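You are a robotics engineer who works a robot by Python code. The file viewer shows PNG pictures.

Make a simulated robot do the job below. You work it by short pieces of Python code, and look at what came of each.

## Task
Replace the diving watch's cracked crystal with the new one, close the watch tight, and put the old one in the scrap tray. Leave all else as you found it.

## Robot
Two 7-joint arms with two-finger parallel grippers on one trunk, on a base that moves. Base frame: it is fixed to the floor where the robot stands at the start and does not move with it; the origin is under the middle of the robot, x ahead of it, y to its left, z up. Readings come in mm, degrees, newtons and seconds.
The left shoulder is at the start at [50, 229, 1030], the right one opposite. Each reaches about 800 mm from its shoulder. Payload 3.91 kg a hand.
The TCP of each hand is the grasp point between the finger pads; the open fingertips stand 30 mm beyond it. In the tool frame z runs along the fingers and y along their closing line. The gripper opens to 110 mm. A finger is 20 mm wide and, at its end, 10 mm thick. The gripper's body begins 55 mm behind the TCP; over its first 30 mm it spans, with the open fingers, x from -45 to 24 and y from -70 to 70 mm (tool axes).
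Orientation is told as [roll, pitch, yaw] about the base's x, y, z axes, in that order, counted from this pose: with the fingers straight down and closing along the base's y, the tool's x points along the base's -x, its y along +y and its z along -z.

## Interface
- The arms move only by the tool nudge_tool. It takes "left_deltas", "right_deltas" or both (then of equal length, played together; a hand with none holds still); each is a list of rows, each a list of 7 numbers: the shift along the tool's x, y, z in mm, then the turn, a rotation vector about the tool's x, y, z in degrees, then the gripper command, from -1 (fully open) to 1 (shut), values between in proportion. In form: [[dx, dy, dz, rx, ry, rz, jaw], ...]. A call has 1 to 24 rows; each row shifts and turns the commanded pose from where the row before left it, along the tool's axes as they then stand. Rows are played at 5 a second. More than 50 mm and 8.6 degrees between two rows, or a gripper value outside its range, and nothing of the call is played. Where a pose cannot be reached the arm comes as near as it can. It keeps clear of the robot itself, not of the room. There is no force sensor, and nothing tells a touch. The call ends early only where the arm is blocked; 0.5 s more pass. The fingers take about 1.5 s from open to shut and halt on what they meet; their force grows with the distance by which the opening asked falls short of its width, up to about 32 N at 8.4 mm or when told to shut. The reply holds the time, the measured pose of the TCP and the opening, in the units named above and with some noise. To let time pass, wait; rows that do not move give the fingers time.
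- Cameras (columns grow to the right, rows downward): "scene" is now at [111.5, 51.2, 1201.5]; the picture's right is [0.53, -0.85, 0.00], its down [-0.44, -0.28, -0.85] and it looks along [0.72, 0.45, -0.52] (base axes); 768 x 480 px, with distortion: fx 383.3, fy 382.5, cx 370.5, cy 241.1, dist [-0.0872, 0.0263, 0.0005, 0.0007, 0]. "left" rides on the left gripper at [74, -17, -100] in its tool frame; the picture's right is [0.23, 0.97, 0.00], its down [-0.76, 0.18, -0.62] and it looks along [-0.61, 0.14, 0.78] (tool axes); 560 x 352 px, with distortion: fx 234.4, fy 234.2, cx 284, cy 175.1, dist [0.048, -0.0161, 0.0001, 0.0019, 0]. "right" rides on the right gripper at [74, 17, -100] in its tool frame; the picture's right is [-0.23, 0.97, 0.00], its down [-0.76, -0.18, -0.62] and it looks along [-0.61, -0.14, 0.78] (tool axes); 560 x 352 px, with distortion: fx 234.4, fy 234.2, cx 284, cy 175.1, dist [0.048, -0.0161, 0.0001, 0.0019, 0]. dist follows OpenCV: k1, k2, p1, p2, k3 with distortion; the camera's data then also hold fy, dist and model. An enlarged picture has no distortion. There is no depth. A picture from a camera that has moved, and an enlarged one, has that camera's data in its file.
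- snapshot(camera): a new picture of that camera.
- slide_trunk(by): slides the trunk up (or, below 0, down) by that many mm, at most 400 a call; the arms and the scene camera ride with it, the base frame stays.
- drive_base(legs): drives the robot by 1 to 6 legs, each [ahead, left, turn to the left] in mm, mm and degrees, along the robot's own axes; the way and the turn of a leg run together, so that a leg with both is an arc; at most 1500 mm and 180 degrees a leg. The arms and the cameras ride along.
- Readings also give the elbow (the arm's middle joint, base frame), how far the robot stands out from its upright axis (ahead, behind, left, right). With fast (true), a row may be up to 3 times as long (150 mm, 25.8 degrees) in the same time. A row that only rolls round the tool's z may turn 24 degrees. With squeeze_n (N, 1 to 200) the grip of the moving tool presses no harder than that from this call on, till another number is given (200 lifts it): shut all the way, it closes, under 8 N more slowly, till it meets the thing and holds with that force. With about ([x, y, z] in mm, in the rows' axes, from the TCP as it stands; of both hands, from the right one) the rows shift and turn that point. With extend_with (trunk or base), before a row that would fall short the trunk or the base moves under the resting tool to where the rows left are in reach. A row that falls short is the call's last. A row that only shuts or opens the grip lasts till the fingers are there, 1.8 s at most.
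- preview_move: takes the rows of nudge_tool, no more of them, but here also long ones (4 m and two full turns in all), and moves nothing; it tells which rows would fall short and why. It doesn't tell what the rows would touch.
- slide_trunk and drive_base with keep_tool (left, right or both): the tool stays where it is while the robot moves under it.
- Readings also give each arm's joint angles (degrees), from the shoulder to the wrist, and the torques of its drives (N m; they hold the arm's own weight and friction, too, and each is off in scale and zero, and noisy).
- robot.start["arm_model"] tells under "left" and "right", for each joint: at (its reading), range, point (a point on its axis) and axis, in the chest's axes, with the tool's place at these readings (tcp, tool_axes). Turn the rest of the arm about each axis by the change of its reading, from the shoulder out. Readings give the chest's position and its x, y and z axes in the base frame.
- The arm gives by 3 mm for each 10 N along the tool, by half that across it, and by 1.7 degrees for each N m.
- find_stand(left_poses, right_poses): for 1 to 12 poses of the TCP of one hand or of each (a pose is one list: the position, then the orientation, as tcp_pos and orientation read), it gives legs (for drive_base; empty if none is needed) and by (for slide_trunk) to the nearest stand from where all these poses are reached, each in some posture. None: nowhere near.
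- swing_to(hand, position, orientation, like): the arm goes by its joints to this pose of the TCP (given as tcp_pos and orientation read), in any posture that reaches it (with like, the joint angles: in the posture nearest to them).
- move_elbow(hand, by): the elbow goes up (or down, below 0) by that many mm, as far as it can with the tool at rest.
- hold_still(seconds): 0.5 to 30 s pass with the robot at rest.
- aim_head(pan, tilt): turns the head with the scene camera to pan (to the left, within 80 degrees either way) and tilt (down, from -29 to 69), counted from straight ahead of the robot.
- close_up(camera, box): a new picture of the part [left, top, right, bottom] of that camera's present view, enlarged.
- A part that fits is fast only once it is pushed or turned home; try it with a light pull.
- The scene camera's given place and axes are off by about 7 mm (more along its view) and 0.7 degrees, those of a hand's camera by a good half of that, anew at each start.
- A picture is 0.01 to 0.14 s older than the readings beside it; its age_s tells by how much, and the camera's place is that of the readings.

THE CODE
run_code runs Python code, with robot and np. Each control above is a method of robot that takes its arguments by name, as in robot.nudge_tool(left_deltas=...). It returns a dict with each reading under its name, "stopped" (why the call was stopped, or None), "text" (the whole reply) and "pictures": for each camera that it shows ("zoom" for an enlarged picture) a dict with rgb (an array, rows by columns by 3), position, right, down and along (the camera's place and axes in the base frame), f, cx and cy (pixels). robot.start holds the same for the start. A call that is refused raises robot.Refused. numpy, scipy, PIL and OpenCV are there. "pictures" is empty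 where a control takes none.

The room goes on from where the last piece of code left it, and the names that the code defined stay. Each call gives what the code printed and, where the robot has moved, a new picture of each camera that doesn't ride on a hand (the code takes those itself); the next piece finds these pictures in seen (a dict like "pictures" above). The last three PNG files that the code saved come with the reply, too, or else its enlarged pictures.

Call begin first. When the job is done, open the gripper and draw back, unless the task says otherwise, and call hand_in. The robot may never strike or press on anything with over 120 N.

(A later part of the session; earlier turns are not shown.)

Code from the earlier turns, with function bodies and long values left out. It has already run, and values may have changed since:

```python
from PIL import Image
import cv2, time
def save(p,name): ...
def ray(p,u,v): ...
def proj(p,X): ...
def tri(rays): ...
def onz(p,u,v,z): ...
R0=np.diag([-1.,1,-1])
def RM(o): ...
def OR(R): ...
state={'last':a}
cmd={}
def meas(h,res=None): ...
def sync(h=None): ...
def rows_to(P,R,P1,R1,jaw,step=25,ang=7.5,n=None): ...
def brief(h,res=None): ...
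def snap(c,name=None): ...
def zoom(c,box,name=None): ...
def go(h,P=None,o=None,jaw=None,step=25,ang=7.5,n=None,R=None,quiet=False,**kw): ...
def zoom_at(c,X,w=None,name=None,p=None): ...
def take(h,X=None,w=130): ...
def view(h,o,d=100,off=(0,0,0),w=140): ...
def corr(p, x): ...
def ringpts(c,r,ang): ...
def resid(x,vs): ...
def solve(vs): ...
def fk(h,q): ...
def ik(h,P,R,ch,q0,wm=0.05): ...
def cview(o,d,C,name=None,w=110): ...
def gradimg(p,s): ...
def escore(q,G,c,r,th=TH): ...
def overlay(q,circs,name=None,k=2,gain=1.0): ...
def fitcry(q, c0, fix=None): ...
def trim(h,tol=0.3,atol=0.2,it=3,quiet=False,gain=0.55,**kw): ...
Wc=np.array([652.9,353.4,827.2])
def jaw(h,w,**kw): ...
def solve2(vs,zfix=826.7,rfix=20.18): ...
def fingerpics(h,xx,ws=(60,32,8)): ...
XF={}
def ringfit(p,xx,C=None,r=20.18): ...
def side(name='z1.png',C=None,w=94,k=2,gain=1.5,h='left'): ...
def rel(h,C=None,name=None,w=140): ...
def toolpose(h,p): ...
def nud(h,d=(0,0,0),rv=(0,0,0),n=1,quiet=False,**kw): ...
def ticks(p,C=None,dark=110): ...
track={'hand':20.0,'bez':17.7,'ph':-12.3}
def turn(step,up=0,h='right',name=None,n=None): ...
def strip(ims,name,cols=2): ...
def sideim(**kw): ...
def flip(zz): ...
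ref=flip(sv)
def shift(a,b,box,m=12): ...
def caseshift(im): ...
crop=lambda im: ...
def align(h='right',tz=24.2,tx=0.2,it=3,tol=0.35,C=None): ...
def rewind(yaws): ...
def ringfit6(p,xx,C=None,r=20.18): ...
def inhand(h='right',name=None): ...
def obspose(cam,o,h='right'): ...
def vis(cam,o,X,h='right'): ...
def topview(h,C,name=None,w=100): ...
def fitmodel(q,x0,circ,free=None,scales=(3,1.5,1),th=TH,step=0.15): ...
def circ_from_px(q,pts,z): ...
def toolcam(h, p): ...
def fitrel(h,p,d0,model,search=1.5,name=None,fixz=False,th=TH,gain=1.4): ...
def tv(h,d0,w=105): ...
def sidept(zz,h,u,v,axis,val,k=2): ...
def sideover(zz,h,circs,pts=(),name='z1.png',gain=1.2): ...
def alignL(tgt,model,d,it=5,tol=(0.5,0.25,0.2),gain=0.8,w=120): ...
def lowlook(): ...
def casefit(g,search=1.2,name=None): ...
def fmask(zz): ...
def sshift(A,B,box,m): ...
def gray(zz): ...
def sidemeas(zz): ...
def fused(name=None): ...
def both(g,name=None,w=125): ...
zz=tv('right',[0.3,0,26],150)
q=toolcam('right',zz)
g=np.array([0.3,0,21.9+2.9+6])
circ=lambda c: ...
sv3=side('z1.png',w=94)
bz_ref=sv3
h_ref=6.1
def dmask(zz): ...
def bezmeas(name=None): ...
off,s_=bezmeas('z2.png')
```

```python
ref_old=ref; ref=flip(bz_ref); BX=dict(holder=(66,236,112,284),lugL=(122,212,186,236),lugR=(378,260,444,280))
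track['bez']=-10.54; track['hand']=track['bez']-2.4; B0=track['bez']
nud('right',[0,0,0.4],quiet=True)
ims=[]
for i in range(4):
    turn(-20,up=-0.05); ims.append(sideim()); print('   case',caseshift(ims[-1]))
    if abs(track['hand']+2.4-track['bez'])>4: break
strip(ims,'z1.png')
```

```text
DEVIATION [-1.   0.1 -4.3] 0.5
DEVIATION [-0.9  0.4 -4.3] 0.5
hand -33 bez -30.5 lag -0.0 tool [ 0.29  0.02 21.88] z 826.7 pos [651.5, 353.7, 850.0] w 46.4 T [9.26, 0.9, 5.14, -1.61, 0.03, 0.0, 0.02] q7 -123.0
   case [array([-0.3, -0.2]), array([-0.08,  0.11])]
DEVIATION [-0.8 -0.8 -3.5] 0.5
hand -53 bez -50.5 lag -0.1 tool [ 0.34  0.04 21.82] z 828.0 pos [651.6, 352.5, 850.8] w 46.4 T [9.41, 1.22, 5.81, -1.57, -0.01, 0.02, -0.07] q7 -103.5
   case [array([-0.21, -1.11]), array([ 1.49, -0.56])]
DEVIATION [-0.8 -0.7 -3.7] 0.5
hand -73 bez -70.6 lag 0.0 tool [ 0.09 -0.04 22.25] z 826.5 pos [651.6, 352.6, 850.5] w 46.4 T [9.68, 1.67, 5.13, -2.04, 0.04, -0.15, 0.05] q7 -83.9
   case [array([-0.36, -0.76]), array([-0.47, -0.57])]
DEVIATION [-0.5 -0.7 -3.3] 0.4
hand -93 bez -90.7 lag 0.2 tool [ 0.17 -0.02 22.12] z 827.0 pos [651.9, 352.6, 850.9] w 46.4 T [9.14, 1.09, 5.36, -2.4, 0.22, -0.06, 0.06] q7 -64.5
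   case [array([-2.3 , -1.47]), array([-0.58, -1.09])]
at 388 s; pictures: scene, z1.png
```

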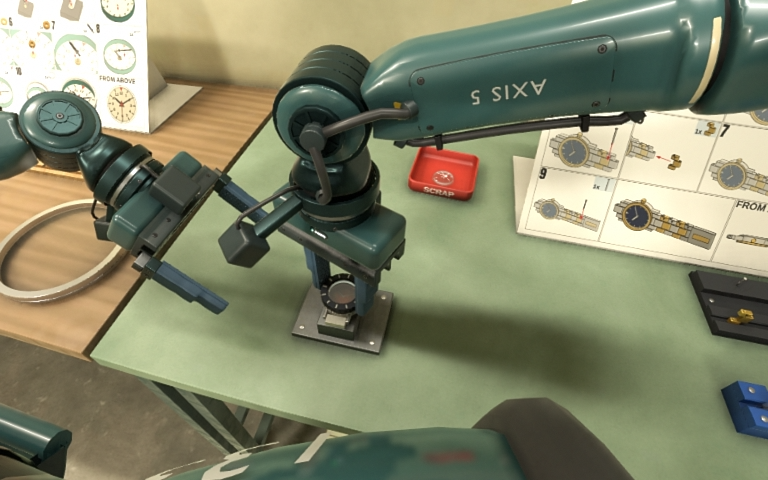

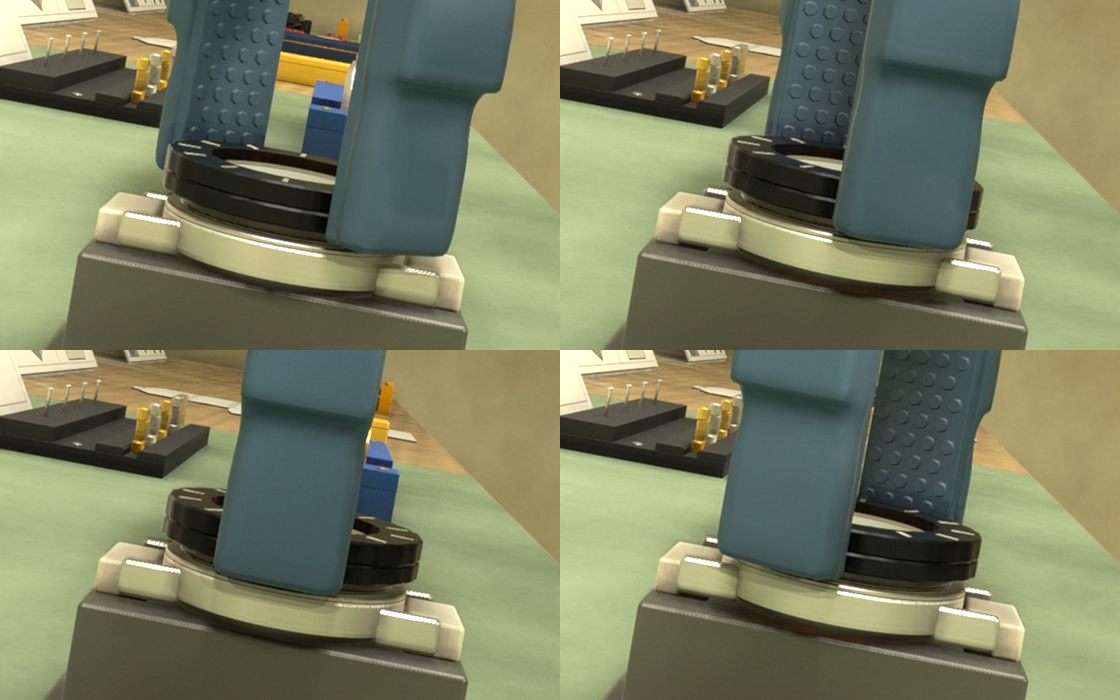

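```python
import builtins
_go=go
def go(*a,**k):
    import io,contextlib
    b=io.StringIO()
    with contextlib.redirect_stdout(b): r=_go(*a,**k)
    for l in b.getvalue().splitlines():
        if l.startswith('DEVIATION') and np.abs(meas(a[0])[0]-cmd[a[0]][0]).max()<5.5: continue
        print(l)
    return r
nud('right',[0,0,1.2],quiet=True); print(caseshift(sideim()))
print(jaw('right',60))
nud('right',[0,0,-1.5],quiet=True)
x,d,zz=align(tz=23.9,tx=0.3,tol=0.5)
print(jaw('right',0,squeeze_n=20)); track['hand']=track['bez']-2.4
nud('right',[0,0,0.4],quiet=True)
ims=[]
for i in range(8):
    turn(-27,up=-0.065)
    if i%2: ims.append(sideim()); print('   case',caseshift(ims[-1]))
    if abs(track['hand']+2.4-track['bez'])>4: break
strip(ims,'z1.png')
```

```text
[array([-2.28, -0.55]), array([-0.64, -0.05])]
60.5
 ring [652.75 352.42 826.28  -0.6 ] n 12 err 0.43 in tool [ 0.21  0.02 22.88]
 ring [653.7  352.05 826.4   -0.63] n 12 err 0.41 in tool [ 0.85  0.78 24.12]
 ring [652.33 352.06 826.86  -0.65] n 12 err 0.42 in tool [ 0.39  0.19 24.23]
46.2
hand -120 bez -117.6 lag -0.1 tool [ 0.17  0.04 24.36] z 826.7 pos [651.3, 353.0, 852.4] w 46.2 T [8.93, 1.55, 4.37, -1.74, 0.03, -0.16, 0.04] q7 -38.6
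hand -147 bez -144.6 lag -0.1 tool [ 0.14 -0.01 24.38] z 825.9 pos [651.3, 353.1, 852.4] w 46.2 T [8.07, 1.7, 4.97, -1.83, 0.17, -0.47, 0.02] q7 -12.6
   case [array([-0.04, -0.03]), array([-0.2 ,  0.05])]
hand -174 bez -171.8 lag 0.1 tool [ 0.16  0.02 24.32] z 827.4 pos [651.9, 353.3, 853.0] w 46.2 T [8.14, 2.4, 3.96, -2.16, 0.03, -0.21, 0.1] q7 12.6
hand -201 bez -198.5 lag -0.2 tool [-0.05  0.01 24.71] z 826.1 pos [651.9, 353.2, 853.0] w 46.2 T [7.97, 2.56, 3.8, -2.7, -0.04, -0.2, 0.02] q7 37.4
   case [array([-0.34,  0.03]), array([0. , 0.2])]
hand -228 bez -225.6 lag -0.1 tool [ 0.01 -0.02 24.54] z 826.4 pos [651.9, 353.0, 852.9] w 46.2 T [8.72, 3.84, 3.94, -2.93, 0.12, -0.2, 0.08] q7 61.9
hand -255 bez -252.5 lag -0.2 tool [-0.01 -0.02 24.58] z 826.0 pos [651.7, 353.3, 852.9] w 46.2 T [8.11, 3.19, 4.59, -3.88, 0.27, -0.53, 0.08] q7 86.7
   case [array([-0.18,  0.04]), array([-0.04,  0.17])]
hand -282 bez -279.7 lag 0.0 tool [ 0.13  0.   24.28] z 826.5 pos [651.9, 352.6, 851.6] w 46.2 T [8.65, 3.73, 3.71, -3.23, 0.09, -0.15, 0.08] q7 114.6
hand -309 bez -306.8 lag 0.1 tool [ 0.25  0.04 24.04] z 826.3 pos [651.8, 353.0, 851.6] w 46.2 T [7.99, 4.33, 4.41, -3.5, 0.32, -0.59, 0.14] q7 140.1
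   case [array([-0.27,  0.2 ]), array([0.14, 0.14])]
at 402 s; pictures: scene, z1.png
```

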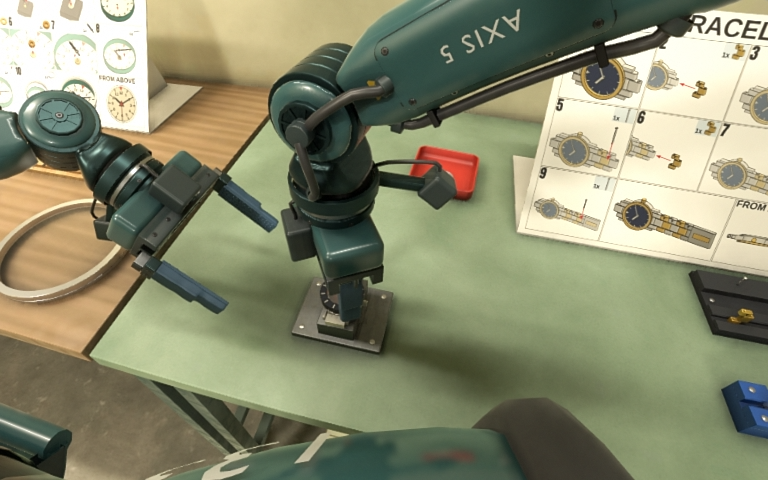

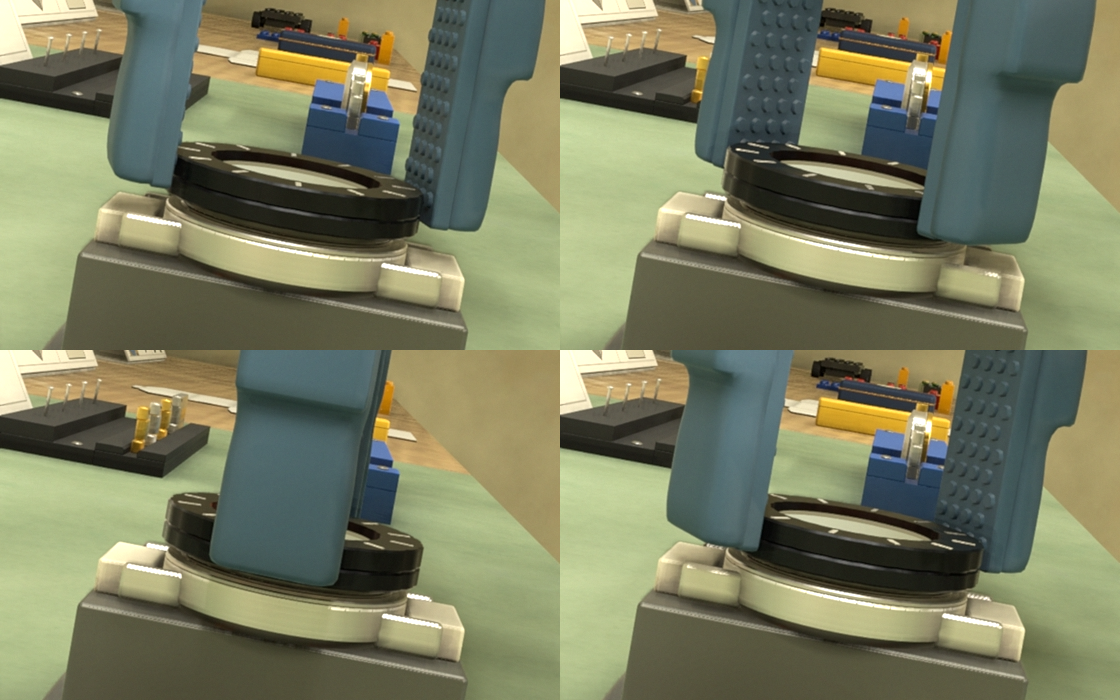

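```python
def rewind2(tz=24.0):
    print('open',jaw('right',60,squeeze_n=200))
    nud('right',[0,0,-10],n=2,quiet=True)
    P,R=cmd['right']; y0=OR(R)[2]; y0=y0 if y0<80 else y0-360
    for yw in np.linspace(y0,66,4)[1:]: go('right',P,[0,0,yw],ang=8.4,quiet=True)
    x,d,zz=rel('right')
    nud('right',[(d[0]-0.3)*.7,d[1]*.7,d[2]-tz-1],n=3,quiet=True)
    return align(tz=tz,tx=0.3,tol=0.5)
def stroke(n=10,step=-30,force=20):
    print('grip',jaw('right',0,squeeze_n=force)); track['hand']=track['bez']-2.4
    nud('right',[0,0,0.5],quiet=True)
    for i in range(n):
        turn(step,up=0.0024*step)
        if abs(track['hand']+2.4-track['bez'])>3 or state['last']['right_joint torques'][6]>0.25: print('resistance'); return False
    return True
ims=[]
for k in range(2):
    rewind2(); ims.append(sideim())
    ok=stroke(); ims.append(sideim()); print(caseshift(ims[-1]))
    if not ok: break
strip(ims,'z1.png'); print(track,track['bez']-B0)
```

```text
open 60.4
 ring [652.31 353.3  825.89  -6.88] n 12 err 0.29 in tool [ 0.49 -0.22 34.02]
 ring [651.84 354.46 826.72  -6.73] n 12 err 0.34 in tool [ 0.08  0.09 25.38]
 ring [652.23 353.46 825.47  -6.72] n 12 err 0.36 in tool [ 0.75 -0.61 24.29]
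 ring [653.13 354.37 825.73  -6.78] n 12 err 0.25 in tool [ 0.28 -0.07 22.98]
 ring [651.83 353.6  826.16  -6.69] n 12 err 0.3 in tool [ 0.39  0.31 24.04]
grip 46.9
hand -339 bez -336.6 lag -0.2 tool [ 0.27  0.05 24.44] z 825.8 pos [651.5, 353.2, 852.7] w 46.9 T [8.5, 0.44, 4.72, -0.93, -0.14, -0.09, 0.01] q7 -118.4
hand -369 bez -366.3 lag -0.4 tool [ 0.22  0.01 24.55] z 825.4 pos [651.6, 353.2, 852.6] w 46.9 T [8.48, 0.66, 4.69, -1.65, -0.46, -0.3, 0.12] q7 -88.9
hand -399 bez -396.6 lag -0.2 tool [ 0.23  0.04 24.54] z 825.2 pos [653.0, 353.7, 851.8] w 46.9 T [9.15, 0.45, 5.09, -1.05, -0.01, -0.21, 0.08] q7 -59.2
hand -429 bez -426.6 lag -0.2 tool [ 0.26  0.02 24.54] z 825.5 pos [653.0, 353.6, 851.7] w 46.9 T [9.13, 1.01, 5.14, -1.38, 0.02, -0.18, 0.03] q7 -29.7
hand -459 bez -456.7 lag -0.1 tool [ 0.31  0.03 24.38] z 826.5 pos [652.4, 354.1, 852.3] w 46.9 T [9.12, 1.13, 5.56, -1.51, 0.03, -0.11, 0.07] q7 -0.1
hand -489 bez -486.5 lag -0.3 tool [ 0.22  0.02 24.6 ] z 825.1 pos [652.4, 354.1, 852.3] w 46.9 T [9.02, 1.29, 5.48, -1.77, 0.0, -0.11, 0.07] q7 29.2
hand -519 bez -516.4 lag -0.4 tool [ 0.18  0.   24.58] z 825.2 pos [652.4, 354.1, 852.2] w 46.9 T [9.07, 1.9, 4.39, -2.15, 0.04, -0.03, 0.02] q7 57.6
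hand -549 bez -546.5 lag -0.3 tool [ 0.17  0.   24.55] z 825.2 pos [652.4, 354.1, 852.2] w 46.9 T [9.21, 2.29, 4.84, -2.9, 0.03, -0.05, 0.09] q7 86.1
hand -579 bez -576.6 lag -0.2 tool [ 0.33  0.04 24.28] z 826.2 pos [652.9, 354.1, 852.1] w 46.9 T [8.49, 2.77, 4.22, -2.52, -0.03, -0.17, 0.08] q7 114.0
hand -609 bez -606.5 lag -0.2 tool [ 0.47  0.07 24.02] z 825.3 pos [652.8, 354.1, 852.0] w 46.9 T [8.72, 3.6, 4.18, -2.71, -0.05, -0.03, -0.06] q7 141.1
[array([-0.96,  0.02]), array([-0.86, -0.12])]
open 59.8
 ring [652.38 354.21 824.87  -6.26] n 12 err 0.29 in tool [ 0.67 -0.35 34.06]
 ring [653.07 353.69 825.07  -6.48] n 12 err 0.27 in tool [ 0.83 -0.   24.97]
 ring [651.73 353.67 825.46  -6.4 ] n 12 err 0.29 in tool [ 0.15  0.55 23.66]
 ring [652.86 354.34 825.4   -6.33] n 12 err 0.24 in tool [ 0.13  0.55 24.46]
 ring [652.61 353.22 825.63  -6.52] n 12 err 0.32 in tool [ 0.22 -0.69 24.57]
grip 46.7
hand -639 bez -636.1 lag -0.5 tool [ 0.36  0.05 24.56] z 825.1 pos [652.3, 352.6, 852.3] w 46.7 T [8.88, 0.52, 4.29, -0.25, 0.05, -0.25, 0.0] q7 -118.1
hand -669 bez -665.9 lag -0.7 tool [ 0.25 -0.02 24.81] z 823.7 pos [652.3, 352.4, 852.3] w 46.7 T [9.37, 0.6, 5.17, -0.8, 0.15, -0.13, 0.07] q7 -88.5
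hand -699 bez -695.8 lag -0.7 tool [ 0.37  0.05 24.56] z 825.9 pos [652.3, 352.4, 852.2] w 46.7 T [9.38, 0.95, 5.59, -0.72, 0.09, -0.16, 0.01] q7 -58.7
hand -729 bez -725.8 lag -0.7 tool [ 0.35  0.03 24.58] z 824.5 pos [652.0, 351.8, 851.6] w 46.7 T [8.6, 0.6, 5.02, -0.97, 0.12, -0.1, 0.1] q7 -29.2
hand -759 bez -755.9 lag -0.6 tool [ 0.41  0.06 24.46] z 825.6 pos [651.9, 351.8, 851.6] w 46.7 T [8.81, 0.75, 5.14, -1.65, 0.22, -0.16, 0.12] q7 0.5
hand -789 bez -785.7 lag -0.8 tool [ 0.29  0.01 24.7 ] z 824.2 pos [651.9, 351.8, 851.5] w 46.7 T [9.27, 1.71, 5.11, -1.73, 0.02, -0.14, 0.04] q7 29.8
hand -819 bez -815.7 lag -0.8 tool [ 0.24  0.01 24.71] z 824.8 pos [652.8, 352.4, 851.2] w 46.7 T [9.16, 1.66, 5.24, -2.49, -0.07, -0.11, -0.02] q7 58.9
hand -849 bez -845.7 lag -0.9 tool [ 0.23  0.01 24.7 ] z 824.8 pos [650.8, 352.7, 852.7] w 46.7 T [8.7, 1.83, 5.08, -2.01, 0.11, -0.12, 0.08] q7 87.7
hand -879 bez -876.0 lag -0.6 tool [ 0.41  0.03 24.4 ] z 825.5 pos [650.9, 352.7, 852.7] w 46.7 T [8.79, 2.21, 4.6, -2.48, 0.02, -0.07, 0.03] q7 116.2
hand -909 bez -906.1 lag -0.4 tool [ 0.64  0.09 23.95] z 826.2 pos [650.9, 352.8, 852.6] w 46.7 T [8.38, 2.88, 4.4, -2.67, 0.03, -0.07, 0.09] q7 144.0
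[array([-0.43,  0.37]), array([-0.38,  0.03])]
{'hand': np.float64(-908.938571166271), 'bez': np.float64(-906.0885735963005), 'ph': -12.3} -895.5485735963006
at 451 s; pictures: scene, z1.png
```

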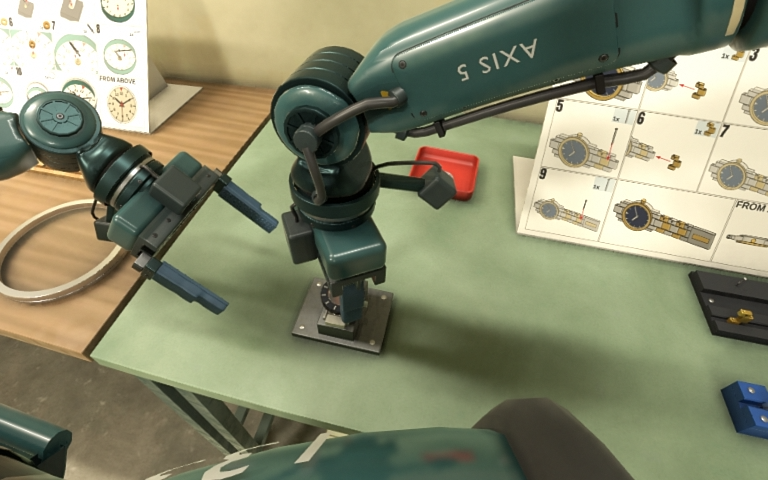

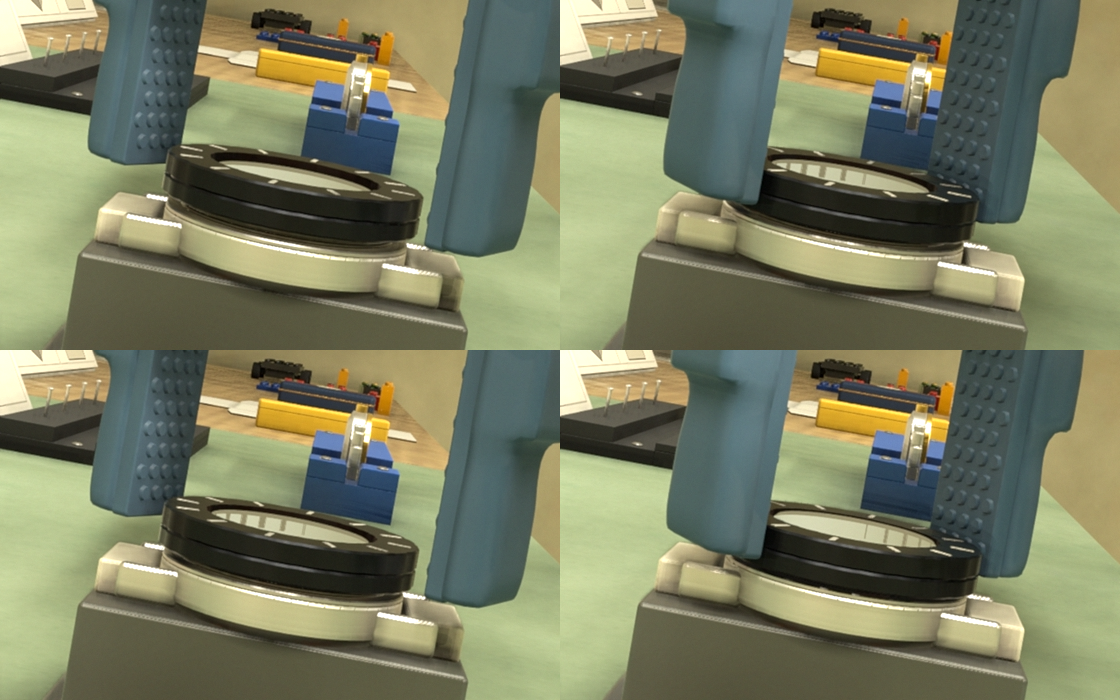

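```python
rewind2(tz=24.0)
print('grip',jaw('right',0,squeeze_n=200)); track['hand']=track['bez']-2.4
nud('right',[0,0,0.5],quiet=True)
for i in range(22):
    step=-17 if track['bez']-B0>-1020 else -8
    turn(step,up=0.0024*step)
    if abs(track['hand']+2.4-track['bez'])>2.5 or state['last']['right_joint torques'][6]>0.25: print('resistance'); break
print(track['bez']-B0); s_=side('z1.png',w=94); print(caseshift(flip(s_)))
```

```text
open 59.6
 ring [652.23 353.74 825.41  -5.99] n 12 err 0.31 in tool [ 0.45  0.76 34.47]
 ring [652.33 353.99 824.37  -6.  ] n 12 err 0.28 in tool [ 0.3  -0.34 25.19]
 ring [651.92 354.45 824.52  -6.02] n 12 err 0.34 in tool [ 0.23 -0.33 23.8 ]
grip 46.2
hand -925 bez -922.8 lag -0.2 tool [ 0.28  0.03 23.87] z 823.7 pos [652.0, 353.8, 850.5] w 46.2 T [8.5, -0.1, 4.79, -0.85, 0.17, -0.24, 0.01] q7 -130.9
hand -942 bez -939.9 lag -0.2 tool [ 0.32  0.05 23.85] z 825.3 pos [652.0, 353.7, 850.5] w 46.2 T [9.01, 0.28, 4.99, -0.7, 0.04, -0.15, 0.07] q7 -113.8
hand -959 bez -956.7 lag -0.4 tool [ 0.44  0.06 23.69] z 825.0 pos [652.0, 353.7, 850.4] w 46.2 T [8.52, -0.08, 4.55, -0.61, -0.01, -0.23, 0.14] q7 -96.9
hand -976 bez -973.8 lag -0.2 tool [ 0.16 -0.04 24.09] z 824.5 pos [652.0, 353.8, 850.4] w 46.2 T [8.55, 0.41, 5.5, -0.36, 0.13, -0.55, 0.08] q7 -79.8
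hand -993 bez -990.9 lag -0.2 tool [ 0.27  0.02 23.89] z 824.4 pos [651.9, 353.9, 850.4] w 46.2 T [8.68, 0.57, 4.72, -0.73, 0.03, -0.13, 0.08] q7 -62.9
hand -1010 bez -1007.8 lag -0.3 tool [ 0.14 -0.03 24.15] z 824.3 pos [652.2, 353.7, 850.5] w 46.2 T [9.47, 0.27, 5.57, -0.66, -0.22, -0.23, 0.1] q7 -46.4
hand -1027 bez -1024.8 lag -0.2 tool [ 0.26  0.02 23.94] z 824.5 pos [651.9, 353.7, 850.3] w 46.2 T [8.46, 0.59, 4.42, -0.67, 0.22, -0.1, 0.05] q7 -29.3
hand -1044 bez -1042.1 lag 0.0 tool [ 0.23 -0.04 24.03] z 824.5 pos [651.9, 353.6, 850.3] w 46.2 T [8.61, -0.25, 4.82, -0.54, 0.77, -0.13, 0.0] q7 -12.2
hand -1052 bez -1050.0 lag -0.1 tool [ 0.3   0.01 23.86] z 825.9 pos [651.9, 353.7, 850.2] w 46.2 T [8.77, 1.0, 5.52, -0.94, 0.15, -0.18, 0.07] q7 -4.4
hand -1060 bez -1058.2 lag 0.1 tool [ 0.33  0.02 23.8 ] z 824.1 pos [651.9, 353.7, 850.2] w 46.2 T [8.29, 0.08, 4.63, -0.42, 0.47, 0.07, 0.04] q7 3.7
hand -1068 bez -1065.8 lag -0.3 tool [ 0.25 -0.01 23.93] z 824.0 pos [651.8, 353.7, 850.2] w 46.2 T [7.78, -0.06, 4.46, 0.02, 0.67, 0.05, 0.09] q7 11.4
hand -1076 bez -1073.5 lag -0.5 tool [ 0.24  0.   24.  ] z 824.9 pos [651.9, 353.6, 850.2] w 46.2 T [7.92, 0.57, 4.85, -0.54, 0.85, -0.01, 0.26] q7 18.8
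resistance
-1063.0057627211381
[array([-0.17, -0.1 ]), array([-0.12,  0.02])]
at 474 s; pictures: scene, z1.png
```

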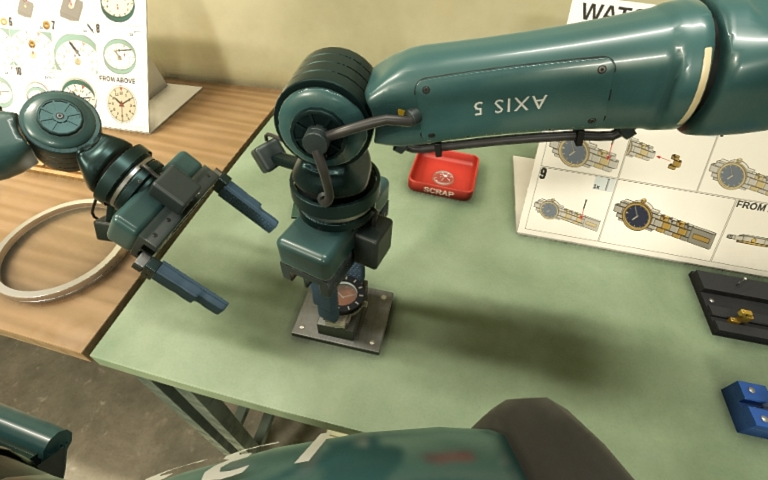

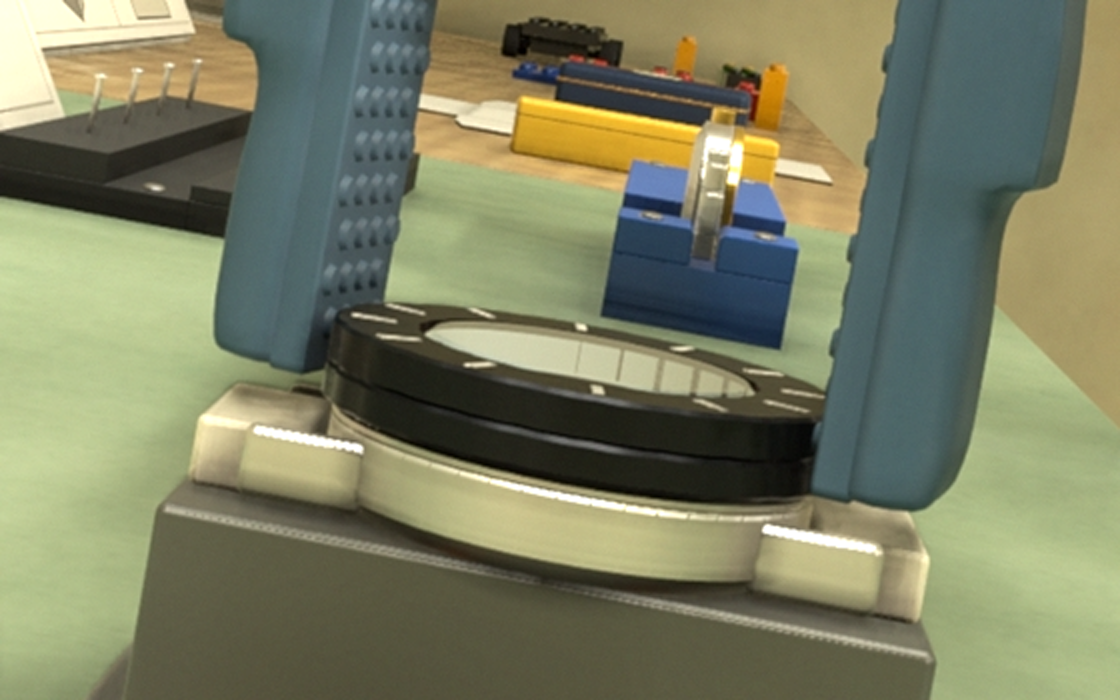

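```python
stall=0
for i in range(14):
    b=track['bez']; turn(-4,up=-0.01)
    stall=stall+1 if b-track['bez']<0.8 else 0
    if stall>=2 or state['last']['right_joint torques'][6]>0.9: break
print(track['bez']-B0); s_=side('z1.png',w=94); print(caseshift(flip(s_)))
```

```text
hand -1080 bez -1077.5 lag -0.6 tool [ 0.26  0.01 23.98] z 825.0 pos [651.9, 353.6, 850.2] w 46.2 T [7.75, 0.32, 4.9, -0.15, 0.87, -0.02, 0.27] q7 22.8
hand -1084 bez -1081.5 lag -0.5 tool [ 0.16 -0.01 24.12] z 824.6 pos [651.9, 353.6, 850.1] w 46.2 T [7.72, 0.45, 4.55, -0.55, 0.87, 0.12, 0.32] q7 26.7
hand -1088 bez -1085.2 lag -0.9 tool [ 0.14 -0.02 24.18] z 824.1 pos [651.8, 353.6, 850.1] w 46.2 T [8.49, 0.57, 5.4, -0.87, 0.46, -0.13, 0.42] q7 30.4
hand -1092 bez -1089.3 lag -0.8 tool [ 0.21 -0.01 24.02] z 824.5 pos [651.9, 353.7, 850.1] w 46.2 T [8.46, 1.48, 4.62, -1.06, 0.29, -0.17, 0.3] q7 34.4
hand -1096 bez -1092.1 lag -2.0 tool [ 0.09 -0.02 24.14] z 825.0 pos [651.2, 353.2, 849.5] w 46.5 T [8.4, 1.0, 4.71, -1.21, 0.34, -0.23, 0.63] q7 38.0
hand -1100 bez -1092.0 lag -6.1 tool [ 0.31 -0.04 23.68] z 825.4 pos [651.2, 353.2, 849.4] w 46.5 T [8.64, 0.47, 4.64, -1.9, 0.45, -0.16, 0.97] q7 41.4
-1081.4715986462597
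[array([-0.29, -0.1 ]), array([-0.7 ,  1.84])]
at 478 s; pictures: scene, z1.png
```

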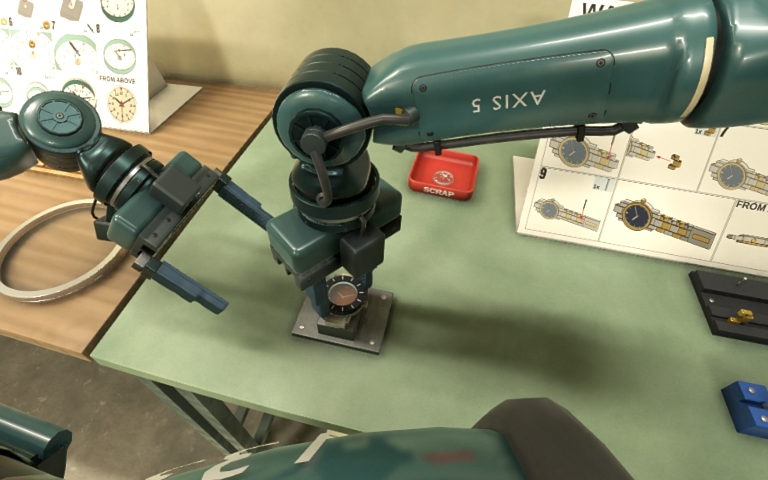

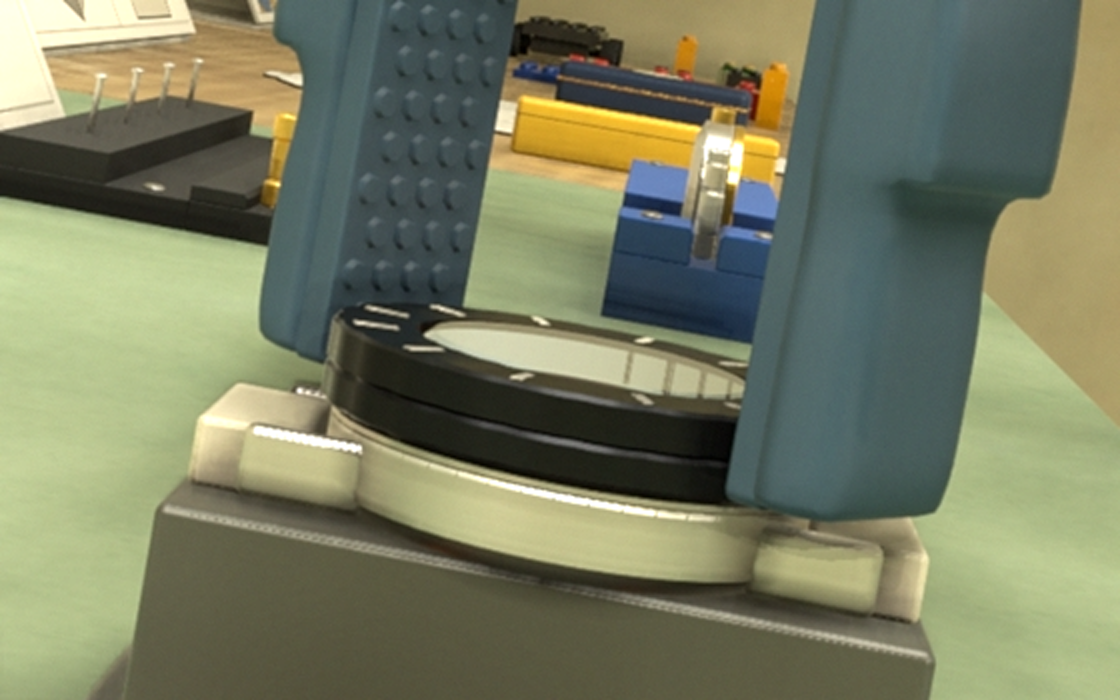

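```python
print(jaw('right',64))
nud('right',[0,0,-10],n=3,quiet=True); nud('right',[0,0,-30],n=3)
x,d,zz=rel('right',w=110); print(ringfit6(zz,XF['right']))
Image.fromarray(cv2.resize(np.clip(zz['rgb']*1.3,0,255).astype(np.uint8),None,fx=2,fy=2,interpolation=cv2.INTER_CUBIC)).save('z2.png')
s_=side('z1.png',w=94); print(caseshift(flip(s_)))
```

```text
64.4
right t 480.3 pos [651.5, 352.6, 889.9] ori [0.1, 0.1, -126.1] w 64.4 q [109.7, -5.6, -98.5, 93.4, -70.9, 79.1, 41.8] stop None
 ring [651.5  352.42 824.77 -11.77] n 12 err 0.39 in tool [ 0.44  0.35 63.69]
(array([651.56210667, 352.46809529, 824.95527325, -11.72904893,
         0.04986683,  -0.36596128]), 12, np.float64(0.21151406224913671))
[array([-0.06, -0.04]), array([-0.38,  0.  ])]
at 480 s; pictures: scene, z2.png, z1.png
```

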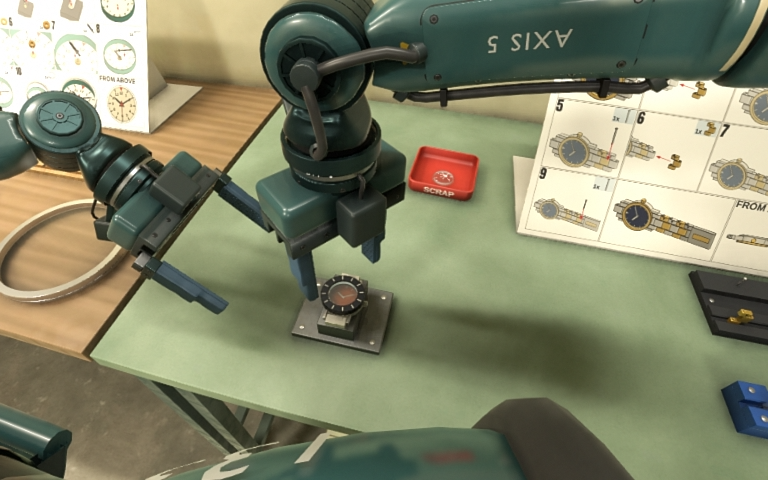

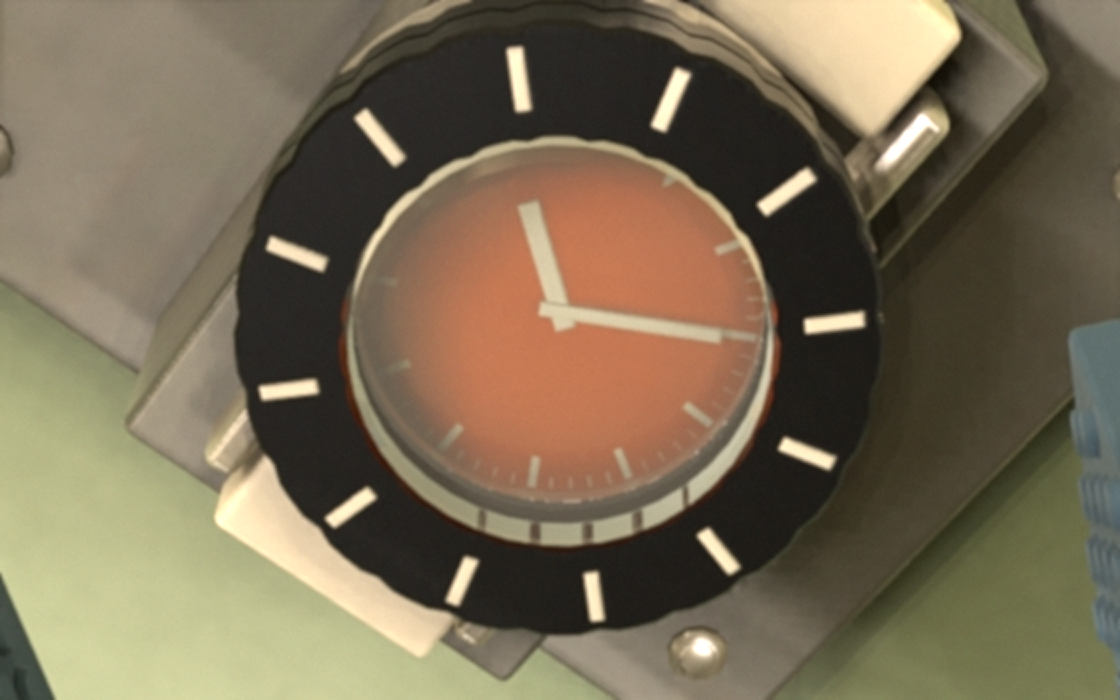

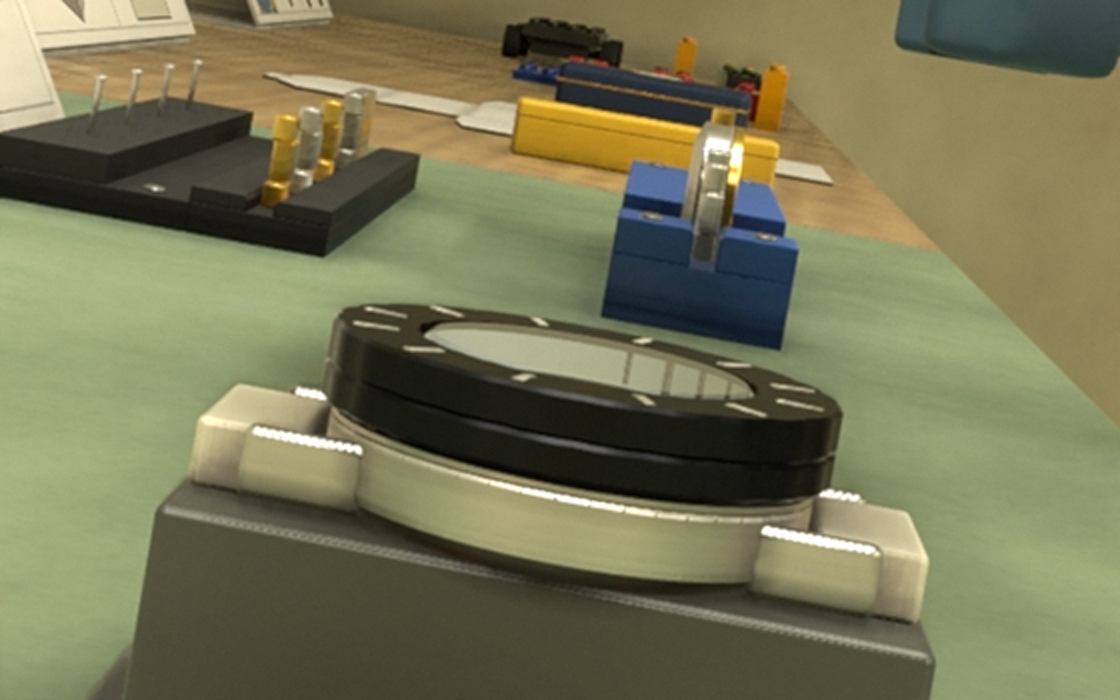

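```python
jaw('right',110)
P,R=cmd['right']; go('right',[650,300,950],R=R,quiet=True); go('right',[640,100,990],[0,0,-20])
go('left',[654,520,930],[0,-30,-80],quiet=True); go('left',[660,620,980],[0,0,-20])
a=robot.hold_still(seconds=2); print(a['left_width'],a['right_width'])
zoom_at('scene',Wc,128,'z1.png')
zoom('scene',[280,120,500,257],'z2.png');
```

```text
right t 486.0 pos [641.5, 100.0, 989.2] ori [0.0, -0.1, -19.6] w 109.5 q [105.5, 42.4, -75.3, 124.2, -66.0, 103.5, -74.0] stop None
left t 489.8 pos [661.7, 618.7, 982.5] ori [-0.2, 0.1, -20.1] w 109.3 q [103.1, 81.8, -76.2, 115.6, 104.4, -112.9, 16.5] stop None
109.3 109.5
at 492 s; pictures: scene, z1.png, z2.png
```

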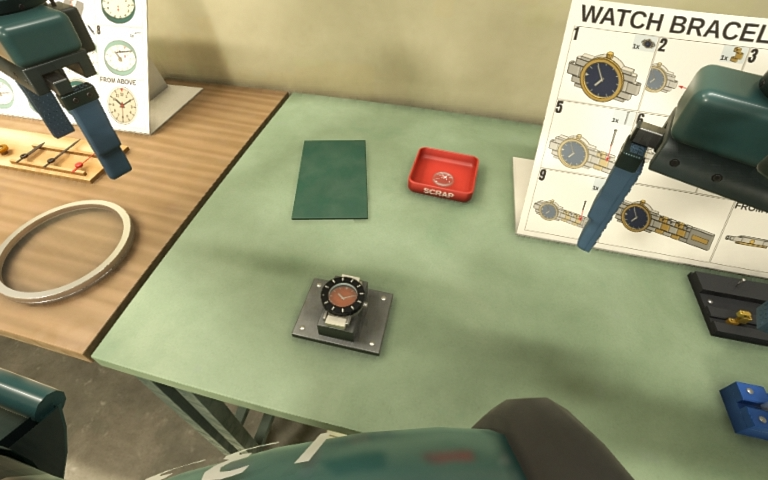

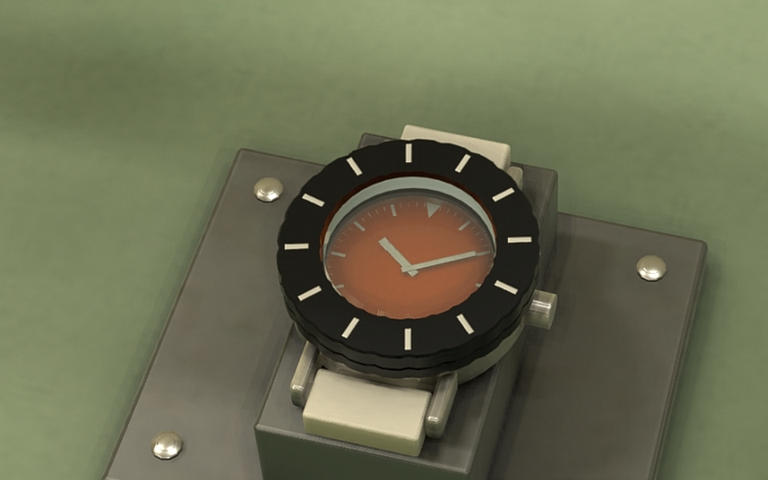

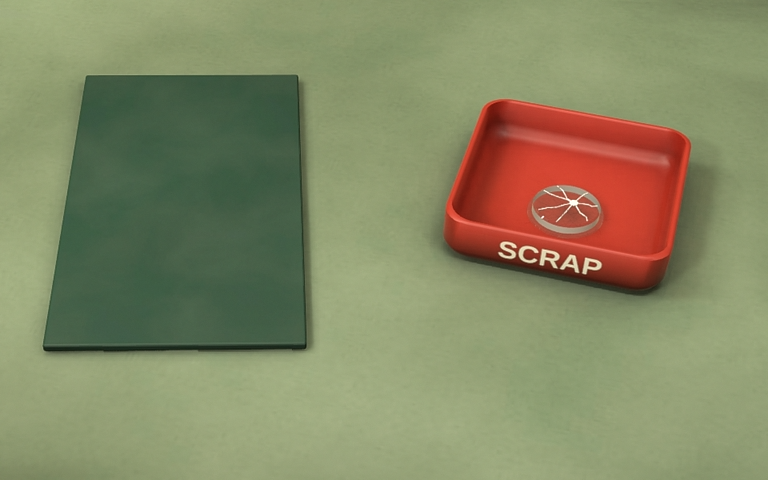

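Request:
hand_in()

```text
Handed in.
```

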